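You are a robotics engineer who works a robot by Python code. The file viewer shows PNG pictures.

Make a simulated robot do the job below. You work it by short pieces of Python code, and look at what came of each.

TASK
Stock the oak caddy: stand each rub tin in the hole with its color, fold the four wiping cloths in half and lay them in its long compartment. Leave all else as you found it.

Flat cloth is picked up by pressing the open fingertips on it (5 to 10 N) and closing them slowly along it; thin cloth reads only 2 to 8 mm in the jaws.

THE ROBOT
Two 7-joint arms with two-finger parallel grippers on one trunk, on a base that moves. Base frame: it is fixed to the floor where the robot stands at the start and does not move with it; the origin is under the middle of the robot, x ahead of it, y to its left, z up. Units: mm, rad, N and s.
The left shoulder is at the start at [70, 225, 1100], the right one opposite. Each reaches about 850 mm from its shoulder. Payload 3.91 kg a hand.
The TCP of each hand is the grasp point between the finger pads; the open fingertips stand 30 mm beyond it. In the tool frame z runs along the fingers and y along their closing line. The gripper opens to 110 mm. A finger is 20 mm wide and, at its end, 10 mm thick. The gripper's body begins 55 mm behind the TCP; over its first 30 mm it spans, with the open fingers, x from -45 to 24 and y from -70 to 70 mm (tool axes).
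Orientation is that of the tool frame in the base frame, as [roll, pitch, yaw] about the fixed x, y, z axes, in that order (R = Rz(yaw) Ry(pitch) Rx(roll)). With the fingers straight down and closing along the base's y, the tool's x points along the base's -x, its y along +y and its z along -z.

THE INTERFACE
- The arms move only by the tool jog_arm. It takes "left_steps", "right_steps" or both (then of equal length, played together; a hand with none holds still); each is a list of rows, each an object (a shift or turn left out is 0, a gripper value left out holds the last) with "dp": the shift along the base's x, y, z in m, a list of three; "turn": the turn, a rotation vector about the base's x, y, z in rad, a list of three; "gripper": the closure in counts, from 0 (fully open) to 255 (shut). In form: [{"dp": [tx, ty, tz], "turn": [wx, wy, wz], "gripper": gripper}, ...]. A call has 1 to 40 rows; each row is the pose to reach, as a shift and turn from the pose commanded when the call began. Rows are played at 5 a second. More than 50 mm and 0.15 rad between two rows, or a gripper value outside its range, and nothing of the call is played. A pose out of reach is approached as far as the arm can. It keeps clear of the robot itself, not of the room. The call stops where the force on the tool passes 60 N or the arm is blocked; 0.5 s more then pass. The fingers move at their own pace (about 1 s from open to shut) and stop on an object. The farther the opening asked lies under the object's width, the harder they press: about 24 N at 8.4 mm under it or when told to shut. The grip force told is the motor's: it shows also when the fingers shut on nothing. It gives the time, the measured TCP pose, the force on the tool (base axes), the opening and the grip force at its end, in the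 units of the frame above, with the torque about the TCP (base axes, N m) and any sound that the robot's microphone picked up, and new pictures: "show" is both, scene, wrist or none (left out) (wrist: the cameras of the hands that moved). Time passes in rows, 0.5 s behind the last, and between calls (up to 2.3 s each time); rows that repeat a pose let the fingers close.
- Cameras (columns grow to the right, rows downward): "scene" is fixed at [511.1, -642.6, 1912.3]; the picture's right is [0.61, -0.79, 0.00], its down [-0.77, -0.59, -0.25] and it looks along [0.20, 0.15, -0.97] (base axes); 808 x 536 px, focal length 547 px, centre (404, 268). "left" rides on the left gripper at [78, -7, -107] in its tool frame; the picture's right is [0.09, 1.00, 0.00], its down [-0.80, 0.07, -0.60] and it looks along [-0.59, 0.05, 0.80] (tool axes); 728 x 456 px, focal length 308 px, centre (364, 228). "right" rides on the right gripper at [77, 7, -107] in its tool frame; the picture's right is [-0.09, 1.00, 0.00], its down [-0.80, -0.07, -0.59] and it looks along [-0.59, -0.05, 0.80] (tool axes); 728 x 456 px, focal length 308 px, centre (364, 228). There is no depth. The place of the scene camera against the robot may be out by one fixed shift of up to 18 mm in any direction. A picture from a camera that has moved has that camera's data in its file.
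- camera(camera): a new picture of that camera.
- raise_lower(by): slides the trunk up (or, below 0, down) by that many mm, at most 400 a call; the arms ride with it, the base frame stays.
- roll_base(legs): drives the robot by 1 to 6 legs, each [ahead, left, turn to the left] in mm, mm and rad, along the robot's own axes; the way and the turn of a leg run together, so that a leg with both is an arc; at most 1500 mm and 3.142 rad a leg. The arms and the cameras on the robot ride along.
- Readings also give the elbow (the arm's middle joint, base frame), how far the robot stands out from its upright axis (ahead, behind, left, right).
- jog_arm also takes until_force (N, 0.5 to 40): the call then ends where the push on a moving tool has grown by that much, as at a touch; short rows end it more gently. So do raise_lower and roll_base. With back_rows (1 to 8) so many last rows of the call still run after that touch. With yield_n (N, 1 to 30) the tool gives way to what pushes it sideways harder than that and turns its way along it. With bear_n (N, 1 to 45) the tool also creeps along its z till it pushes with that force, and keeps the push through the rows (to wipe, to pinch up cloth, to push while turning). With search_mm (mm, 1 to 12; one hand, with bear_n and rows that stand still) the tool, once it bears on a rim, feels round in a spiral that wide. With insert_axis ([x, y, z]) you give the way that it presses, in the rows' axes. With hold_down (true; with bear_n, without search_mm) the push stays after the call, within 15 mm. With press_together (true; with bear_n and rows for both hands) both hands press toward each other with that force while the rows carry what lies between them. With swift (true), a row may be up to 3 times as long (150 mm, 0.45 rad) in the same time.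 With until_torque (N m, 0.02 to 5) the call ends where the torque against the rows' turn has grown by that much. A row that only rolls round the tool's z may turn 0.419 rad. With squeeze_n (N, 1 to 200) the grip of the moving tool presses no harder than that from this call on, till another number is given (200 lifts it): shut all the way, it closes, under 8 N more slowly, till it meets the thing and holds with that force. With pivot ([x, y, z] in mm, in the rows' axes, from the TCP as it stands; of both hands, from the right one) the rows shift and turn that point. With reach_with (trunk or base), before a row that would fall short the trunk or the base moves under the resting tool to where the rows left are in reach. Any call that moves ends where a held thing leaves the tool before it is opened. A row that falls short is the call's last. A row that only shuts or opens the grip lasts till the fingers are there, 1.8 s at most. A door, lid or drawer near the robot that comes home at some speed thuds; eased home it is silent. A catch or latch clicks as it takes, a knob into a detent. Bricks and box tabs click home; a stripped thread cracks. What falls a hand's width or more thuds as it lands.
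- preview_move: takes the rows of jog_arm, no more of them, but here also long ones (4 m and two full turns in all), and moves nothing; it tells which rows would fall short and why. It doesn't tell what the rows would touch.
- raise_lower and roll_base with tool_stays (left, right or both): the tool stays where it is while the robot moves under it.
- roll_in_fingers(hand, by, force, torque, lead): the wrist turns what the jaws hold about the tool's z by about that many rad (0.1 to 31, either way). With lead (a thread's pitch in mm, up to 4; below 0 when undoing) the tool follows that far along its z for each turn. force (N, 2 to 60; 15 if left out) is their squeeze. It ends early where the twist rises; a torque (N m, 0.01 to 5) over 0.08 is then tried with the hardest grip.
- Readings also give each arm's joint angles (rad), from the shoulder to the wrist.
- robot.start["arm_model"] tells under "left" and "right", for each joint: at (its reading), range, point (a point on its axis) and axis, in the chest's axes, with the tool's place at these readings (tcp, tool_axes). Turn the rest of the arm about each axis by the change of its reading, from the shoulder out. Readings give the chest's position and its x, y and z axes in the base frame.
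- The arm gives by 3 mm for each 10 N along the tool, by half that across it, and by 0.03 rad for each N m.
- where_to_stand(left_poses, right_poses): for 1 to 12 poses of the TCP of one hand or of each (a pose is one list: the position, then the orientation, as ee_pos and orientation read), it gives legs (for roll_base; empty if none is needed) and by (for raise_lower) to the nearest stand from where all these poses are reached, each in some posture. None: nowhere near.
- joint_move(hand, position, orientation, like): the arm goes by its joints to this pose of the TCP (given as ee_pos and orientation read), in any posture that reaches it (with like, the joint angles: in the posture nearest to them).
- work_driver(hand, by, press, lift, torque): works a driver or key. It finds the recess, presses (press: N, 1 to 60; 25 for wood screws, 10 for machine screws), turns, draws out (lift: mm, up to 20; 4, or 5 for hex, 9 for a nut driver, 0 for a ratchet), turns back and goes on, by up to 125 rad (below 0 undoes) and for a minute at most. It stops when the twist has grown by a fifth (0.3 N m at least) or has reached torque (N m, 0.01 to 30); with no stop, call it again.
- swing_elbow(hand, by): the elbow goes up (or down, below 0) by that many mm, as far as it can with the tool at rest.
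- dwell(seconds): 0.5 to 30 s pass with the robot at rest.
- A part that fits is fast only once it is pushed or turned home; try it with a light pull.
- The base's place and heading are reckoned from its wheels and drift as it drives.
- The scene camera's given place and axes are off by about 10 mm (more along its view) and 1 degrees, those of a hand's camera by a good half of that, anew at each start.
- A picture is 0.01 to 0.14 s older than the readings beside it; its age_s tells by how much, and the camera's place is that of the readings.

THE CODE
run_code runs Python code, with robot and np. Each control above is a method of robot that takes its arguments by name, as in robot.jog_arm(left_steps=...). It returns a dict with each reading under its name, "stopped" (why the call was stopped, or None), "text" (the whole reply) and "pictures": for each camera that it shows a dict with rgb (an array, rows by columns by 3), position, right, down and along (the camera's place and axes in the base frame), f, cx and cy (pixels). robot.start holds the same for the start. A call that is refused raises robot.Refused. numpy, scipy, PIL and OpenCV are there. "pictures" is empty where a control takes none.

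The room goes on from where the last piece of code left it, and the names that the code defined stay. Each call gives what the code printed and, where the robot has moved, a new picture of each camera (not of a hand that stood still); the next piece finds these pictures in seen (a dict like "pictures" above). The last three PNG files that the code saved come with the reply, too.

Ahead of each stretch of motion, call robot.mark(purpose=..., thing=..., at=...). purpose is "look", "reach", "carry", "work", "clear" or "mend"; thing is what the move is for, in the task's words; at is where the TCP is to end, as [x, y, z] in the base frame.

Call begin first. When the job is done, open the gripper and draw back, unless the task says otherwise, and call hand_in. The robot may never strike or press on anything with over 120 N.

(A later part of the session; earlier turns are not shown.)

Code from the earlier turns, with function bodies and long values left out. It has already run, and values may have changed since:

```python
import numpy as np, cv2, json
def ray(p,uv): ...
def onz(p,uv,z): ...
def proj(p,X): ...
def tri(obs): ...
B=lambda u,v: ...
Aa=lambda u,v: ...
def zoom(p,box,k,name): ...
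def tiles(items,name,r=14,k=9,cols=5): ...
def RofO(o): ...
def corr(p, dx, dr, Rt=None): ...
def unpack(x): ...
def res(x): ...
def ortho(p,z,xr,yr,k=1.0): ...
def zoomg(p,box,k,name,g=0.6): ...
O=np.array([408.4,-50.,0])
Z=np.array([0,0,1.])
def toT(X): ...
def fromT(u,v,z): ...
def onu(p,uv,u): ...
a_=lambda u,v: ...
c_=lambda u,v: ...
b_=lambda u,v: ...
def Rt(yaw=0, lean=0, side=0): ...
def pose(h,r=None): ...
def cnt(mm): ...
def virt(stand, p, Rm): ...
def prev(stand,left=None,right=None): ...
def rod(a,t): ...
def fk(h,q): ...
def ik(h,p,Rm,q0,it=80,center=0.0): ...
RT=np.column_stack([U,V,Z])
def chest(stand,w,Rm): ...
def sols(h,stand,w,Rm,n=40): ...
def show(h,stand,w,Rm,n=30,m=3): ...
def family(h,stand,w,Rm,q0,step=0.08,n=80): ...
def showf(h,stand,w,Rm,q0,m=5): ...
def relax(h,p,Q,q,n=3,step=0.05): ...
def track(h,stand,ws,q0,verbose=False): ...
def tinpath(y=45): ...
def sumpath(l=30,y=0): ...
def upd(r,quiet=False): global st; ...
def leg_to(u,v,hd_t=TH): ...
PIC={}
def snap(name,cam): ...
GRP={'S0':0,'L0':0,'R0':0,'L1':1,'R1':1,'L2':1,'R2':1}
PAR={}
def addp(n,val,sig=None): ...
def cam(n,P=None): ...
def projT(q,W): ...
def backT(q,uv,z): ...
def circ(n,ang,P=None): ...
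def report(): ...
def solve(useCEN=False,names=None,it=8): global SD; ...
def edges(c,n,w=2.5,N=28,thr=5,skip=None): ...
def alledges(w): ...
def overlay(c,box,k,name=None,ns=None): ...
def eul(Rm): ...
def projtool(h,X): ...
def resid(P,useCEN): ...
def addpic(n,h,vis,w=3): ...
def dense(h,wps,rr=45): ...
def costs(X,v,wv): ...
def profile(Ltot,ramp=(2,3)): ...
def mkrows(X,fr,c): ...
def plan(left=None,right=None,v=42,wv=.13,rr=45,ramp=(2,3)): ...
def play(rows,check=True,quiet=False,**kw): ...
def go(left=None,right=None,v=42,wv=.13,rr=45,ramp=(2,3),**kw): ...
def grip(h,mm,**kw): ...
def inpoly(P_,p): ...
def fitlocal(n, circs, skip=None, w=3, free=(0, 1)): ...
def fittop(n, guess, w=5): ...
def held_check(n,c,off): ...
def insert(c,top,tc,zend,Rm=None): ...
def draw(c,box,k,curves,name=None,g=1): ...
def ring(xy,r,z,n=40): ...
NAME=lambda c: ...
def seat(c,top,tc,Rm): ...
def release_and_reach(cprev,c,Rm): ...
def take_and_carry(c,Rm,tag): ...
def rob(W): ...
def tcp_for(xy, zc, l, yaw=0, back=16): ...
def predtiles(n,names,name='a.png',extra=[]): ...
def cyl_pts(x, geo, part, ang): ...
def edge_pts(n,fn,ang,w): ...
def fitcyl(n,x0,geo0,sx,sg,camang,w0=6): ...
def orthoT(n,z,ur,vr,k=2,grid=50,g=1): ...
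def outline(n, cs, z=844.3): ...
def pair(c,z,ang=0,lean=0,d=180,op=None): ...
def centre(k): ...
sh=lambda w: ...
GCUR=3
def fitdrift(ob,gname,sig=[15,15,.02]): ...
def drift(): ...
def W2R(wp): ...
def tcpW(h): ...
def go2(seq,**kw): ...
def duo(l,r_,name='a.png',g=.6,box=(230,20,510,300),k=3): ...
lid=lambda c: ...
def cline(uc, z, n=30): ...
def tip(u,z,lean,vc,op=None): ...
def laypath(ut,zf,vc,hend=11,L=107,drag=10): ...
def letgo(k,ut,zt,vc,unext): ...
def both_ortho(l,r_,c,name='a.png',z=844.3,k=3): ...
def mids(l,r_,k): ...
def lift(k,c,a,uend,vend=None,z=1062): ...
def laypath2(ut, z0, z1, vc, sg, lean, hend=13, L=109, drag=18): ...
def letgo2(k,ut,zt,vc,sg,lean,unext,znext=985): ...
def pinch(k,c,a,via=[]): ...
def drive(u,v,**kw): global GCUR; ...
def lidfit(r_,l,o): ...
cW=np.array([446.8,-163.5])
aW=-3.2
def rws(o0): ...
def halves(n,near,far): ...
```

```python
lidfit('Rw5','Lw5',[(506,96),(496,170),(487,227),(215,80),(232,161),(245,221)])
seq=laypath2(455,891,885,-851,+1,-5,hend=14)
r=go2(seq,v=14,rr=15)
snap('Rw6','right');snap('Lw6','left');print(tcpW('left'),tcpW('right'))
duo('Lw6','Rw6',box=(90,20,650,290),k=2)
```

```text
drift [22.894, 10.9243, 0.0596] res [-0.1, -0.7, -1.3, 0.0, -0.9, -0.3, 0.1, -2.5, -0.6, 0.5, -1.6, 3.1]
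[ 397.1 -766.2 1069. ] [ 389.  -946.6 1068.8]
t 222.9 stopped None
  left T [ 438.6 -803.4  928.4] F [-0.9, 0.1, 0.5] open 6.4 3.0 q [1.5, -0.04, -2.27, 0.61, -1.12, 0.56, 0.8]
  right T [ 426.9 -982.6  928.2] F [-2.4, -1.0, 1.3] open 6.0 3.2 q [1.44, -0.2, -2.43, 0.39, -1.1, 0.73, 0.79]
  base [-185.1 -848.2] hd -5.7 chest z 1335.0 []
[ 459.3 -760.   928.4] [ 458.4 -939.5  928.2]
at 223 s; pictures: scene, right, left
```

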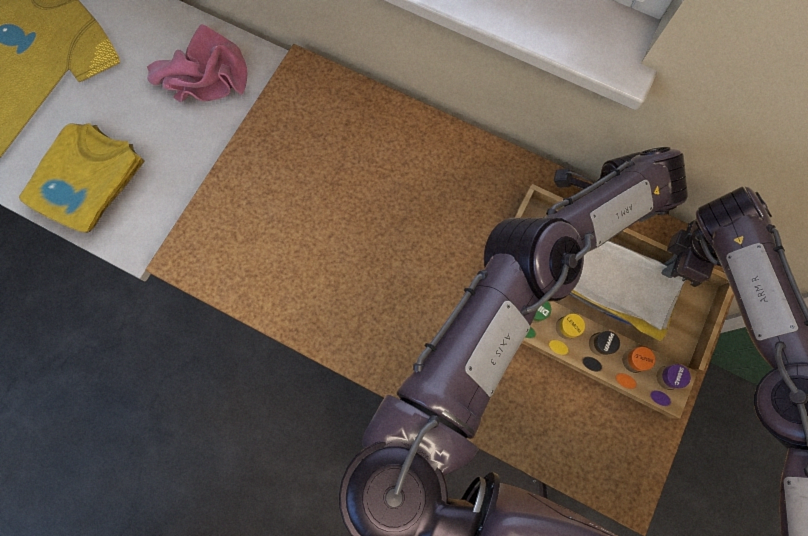

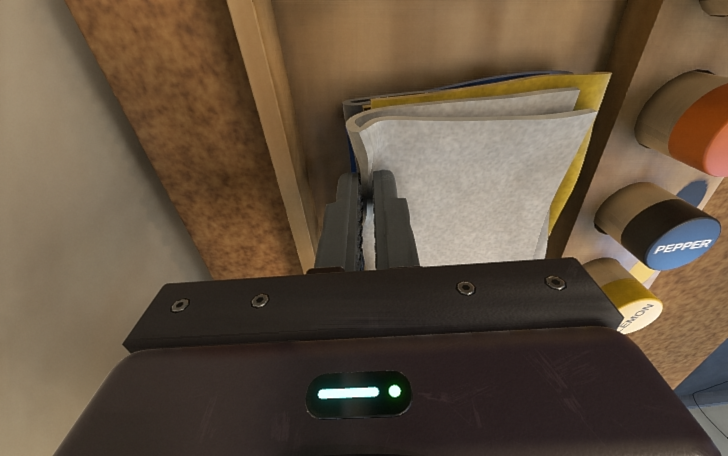

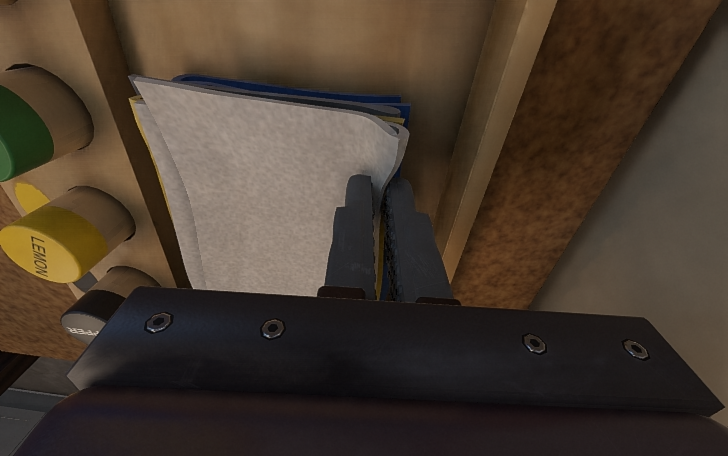

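```python
r=letgo2('W',455,899,-850,+1,-5,390,1010)
snap('Rw7','right');snap('Lw7','left');snap('S14','scene')
duo('Lw7','Rw7',box=(130,20,610,290),k=2,g=.8)
```

```text
t 226.4 stopped None
  left T [ 371.1 -799.8 1009.3] F [-0.7, 1.0, 0.6] open 43.6 0.1 q [1.74, 0.32, -2.05, 1.37, -1.19, 0.24, 1.08]
  right T [ 354.1 -980.  1010.9] F [-0.5, 0.5, -0.3] open 44.0 0.2 q [1.69, 0.27, -1.96, 1.32, -1.24, 0.2, 1.04]
  base [-185.1 -848.2] hd -5.7 chest z 1334.7 []
at 226 s; pictures: scene, right, left, a.png
```

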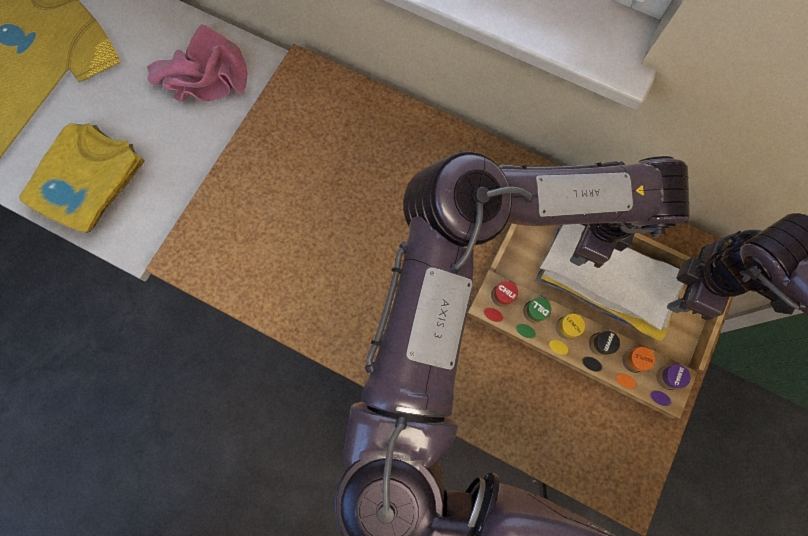

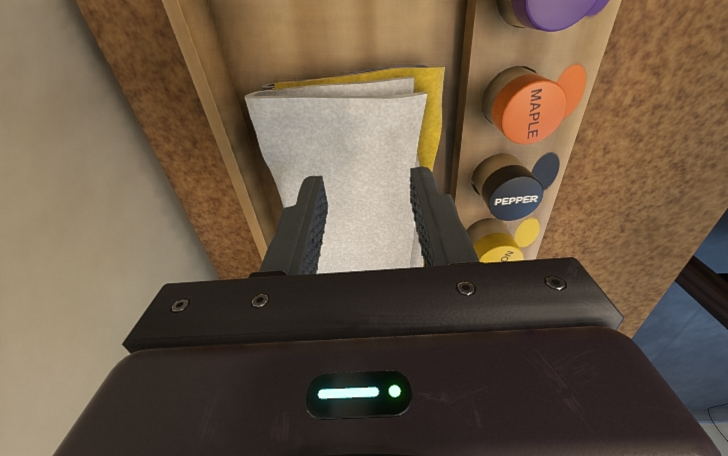

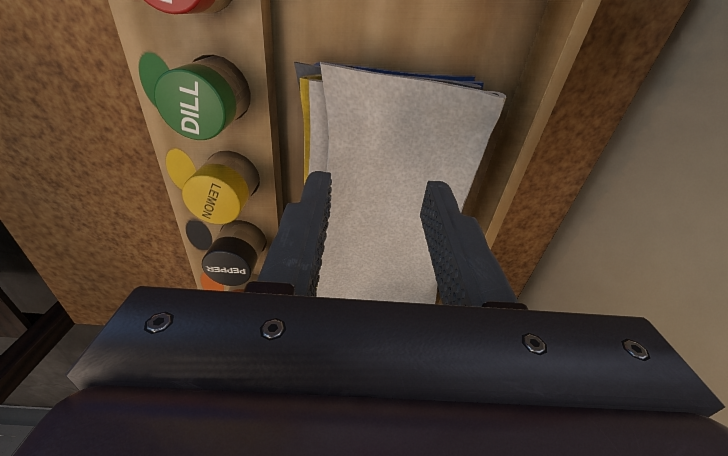

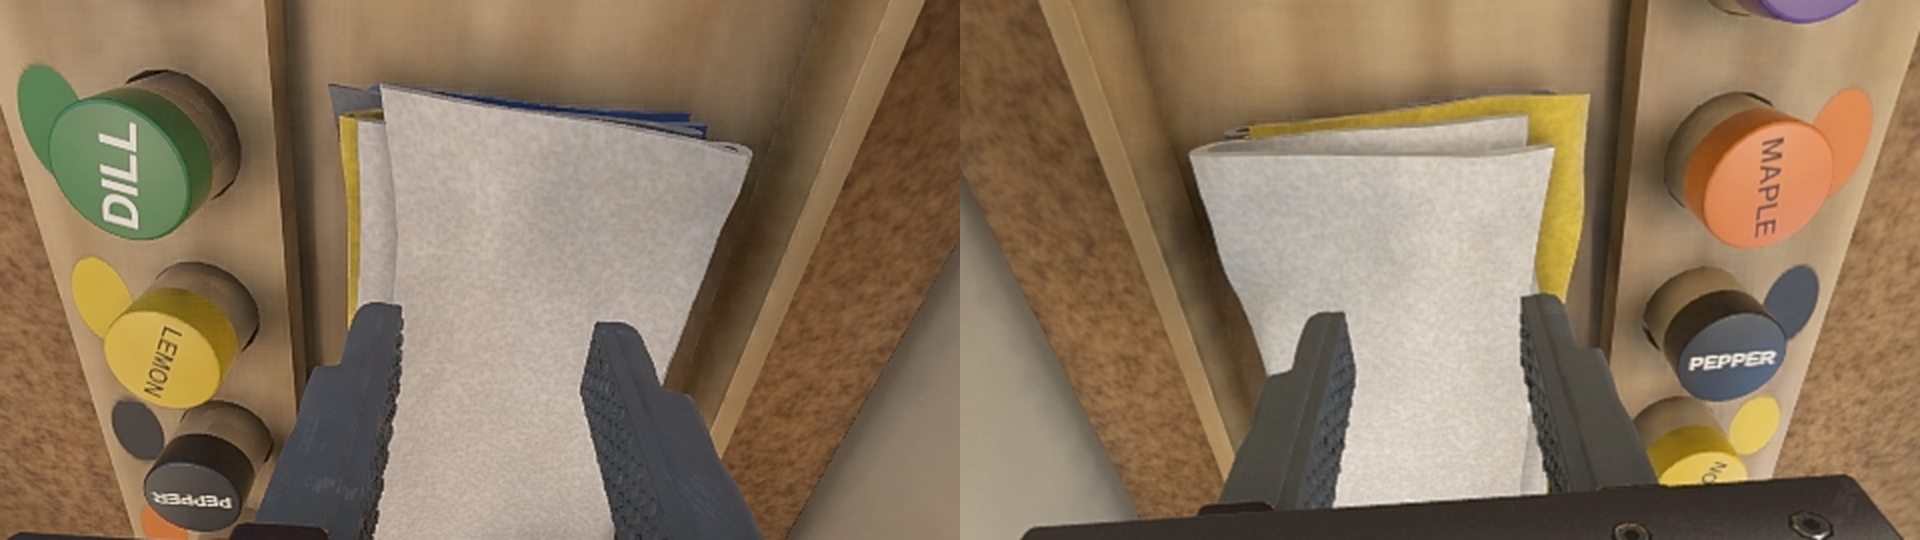

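```python
for o_ in([('Lw7',(320,62.5)),('S14',(541,266))],[('Lw7',(505,95)),('S14',(565,221))],[('Rw6',(598,111)),('Rw7',(427,93.5))],[('Rw6',(579,89)),('Rw7',(413.5,78))]):
    X_,e=tri([(cam(n),uv) for n,uv in o_]);print(toT(X_),np.round(e,1))
wl=W2R(((130,-600,1040),Rt(-80),110));wr=W2R(((130,-1090,1040),Rt(80),110))
robot.mark(purpose='clear',thing='oak caddy',at=fromT(*wr[0]).tolist())
r=go(left=[wl],right=[wr],v=36)
snap('S15','scene');snap('Lf','left');snap('Rf','right')
a=orthoT('S15',895,(170,560),(-1100,-590),2.8);a.save('a.png')
print(tcpW('left'),tcpW('right'))
```

```text
[ 354.2 -717.6  902.7] [0.2 0.2]
[ 473.2 -729.1  882.7] [4.9 4.9]
[ 340.6 -965.   899.2] [0.1 0.1]
[ 348.9 -974.7  893.3] [0.1 0.1]
t 229.4 stopped None
  left T [ 120.7 -624.1 1039.7] F [0.0, 0.0, 1.3] open 108.4 0.0 q [1.64, 1.34, -1.79, 2.52, -1.46, -0.12, 1.38]
  right T [   90.2 -1112.6  1040.3] F [-0.3, 0.3, -0.4] open 108.0 0.0 q [1.93, 1.17, -2.1, 2.46, -1.35, -0.06, 1.38]
  base [-185.1 -848.2] hd -5.7 chest z 1335.0 []
[ 131.4 -599.9 1039.7] [  130.  -1089.3  1040.3]
at 229 s; pictures: scene, right, left, a.png
```

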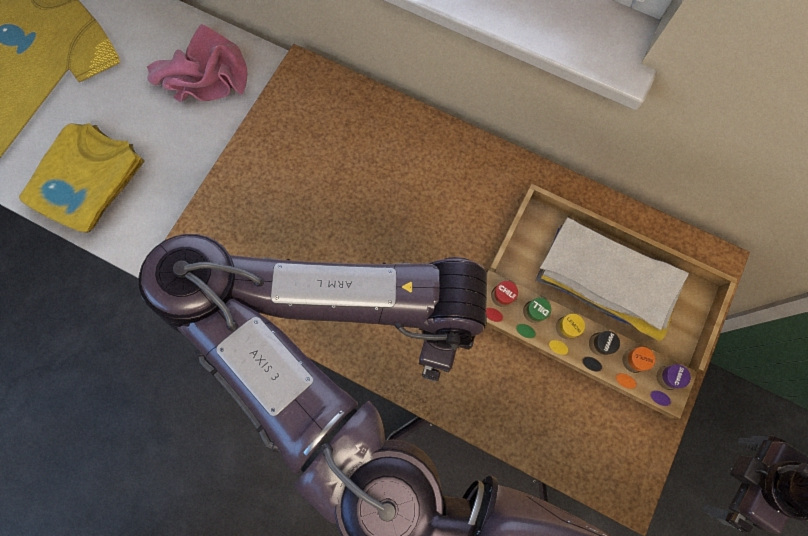

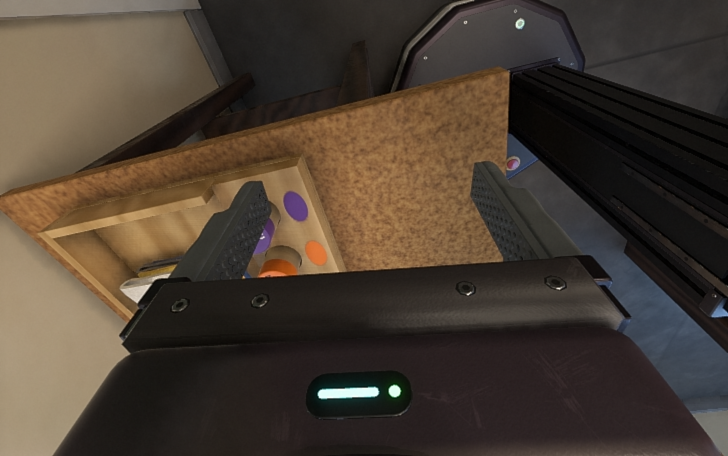

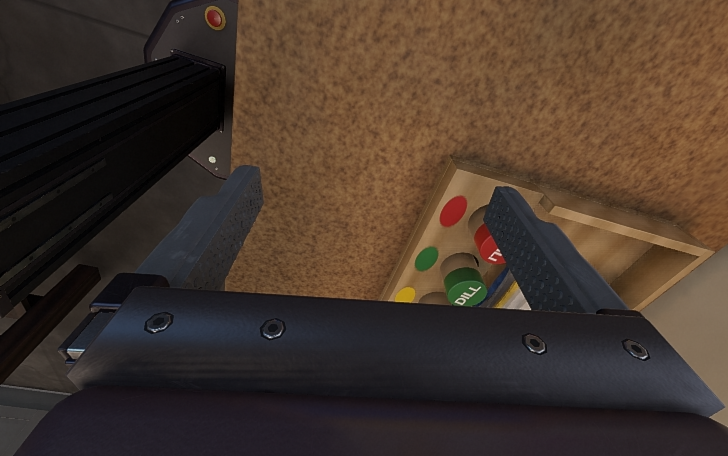

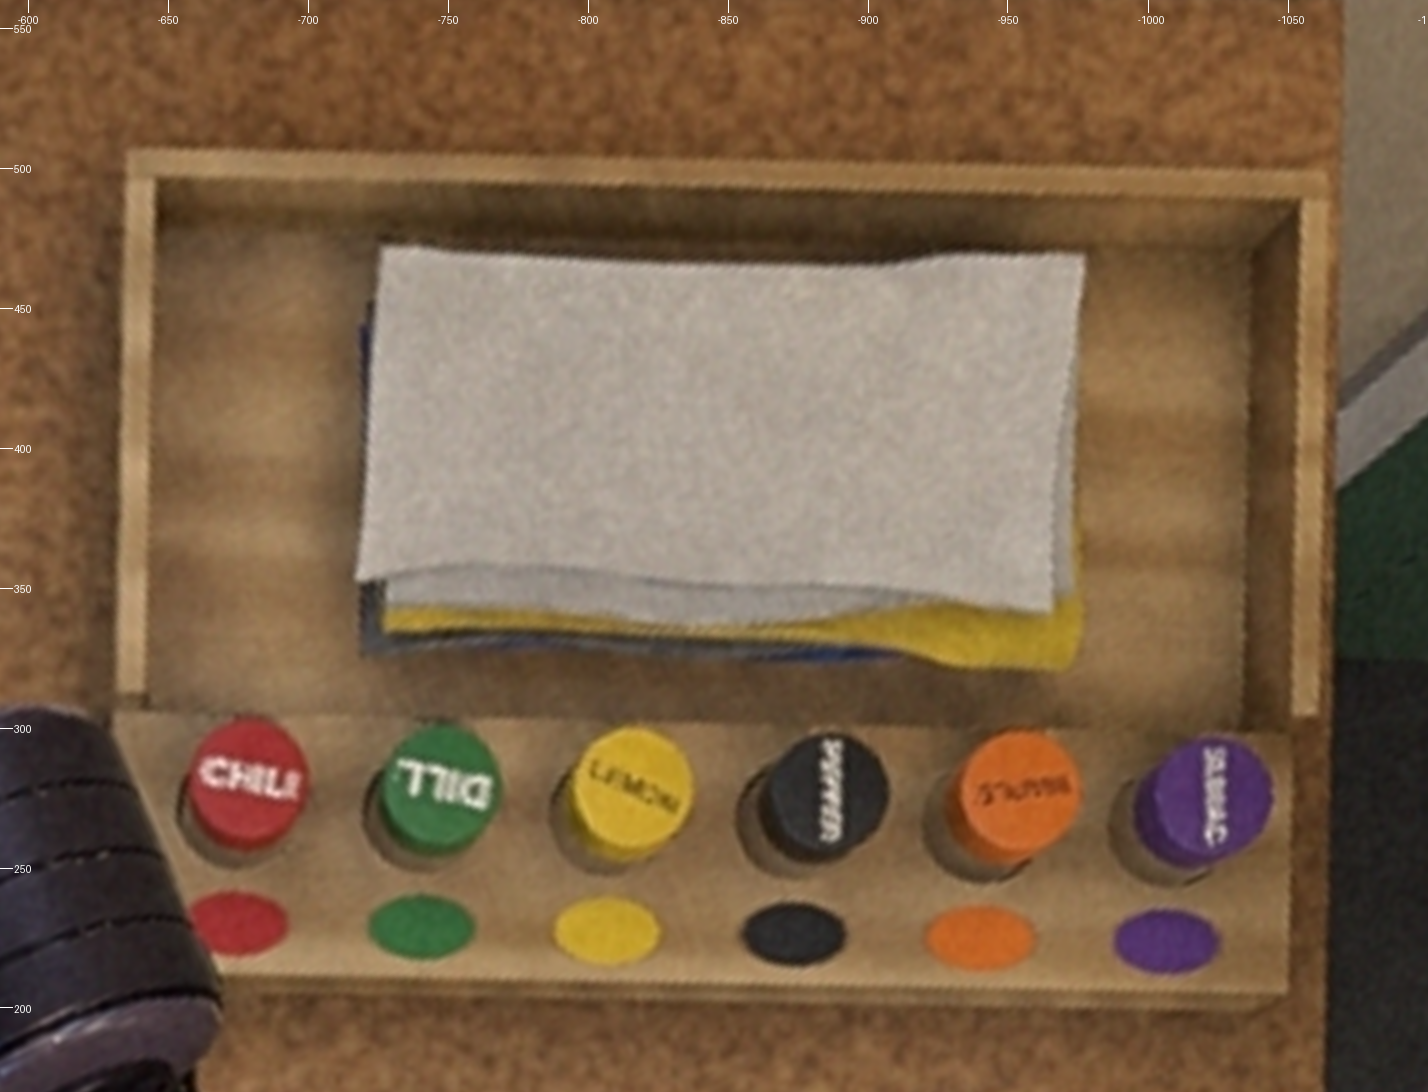

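Request:
hand_in()

```text
Handed in.
```

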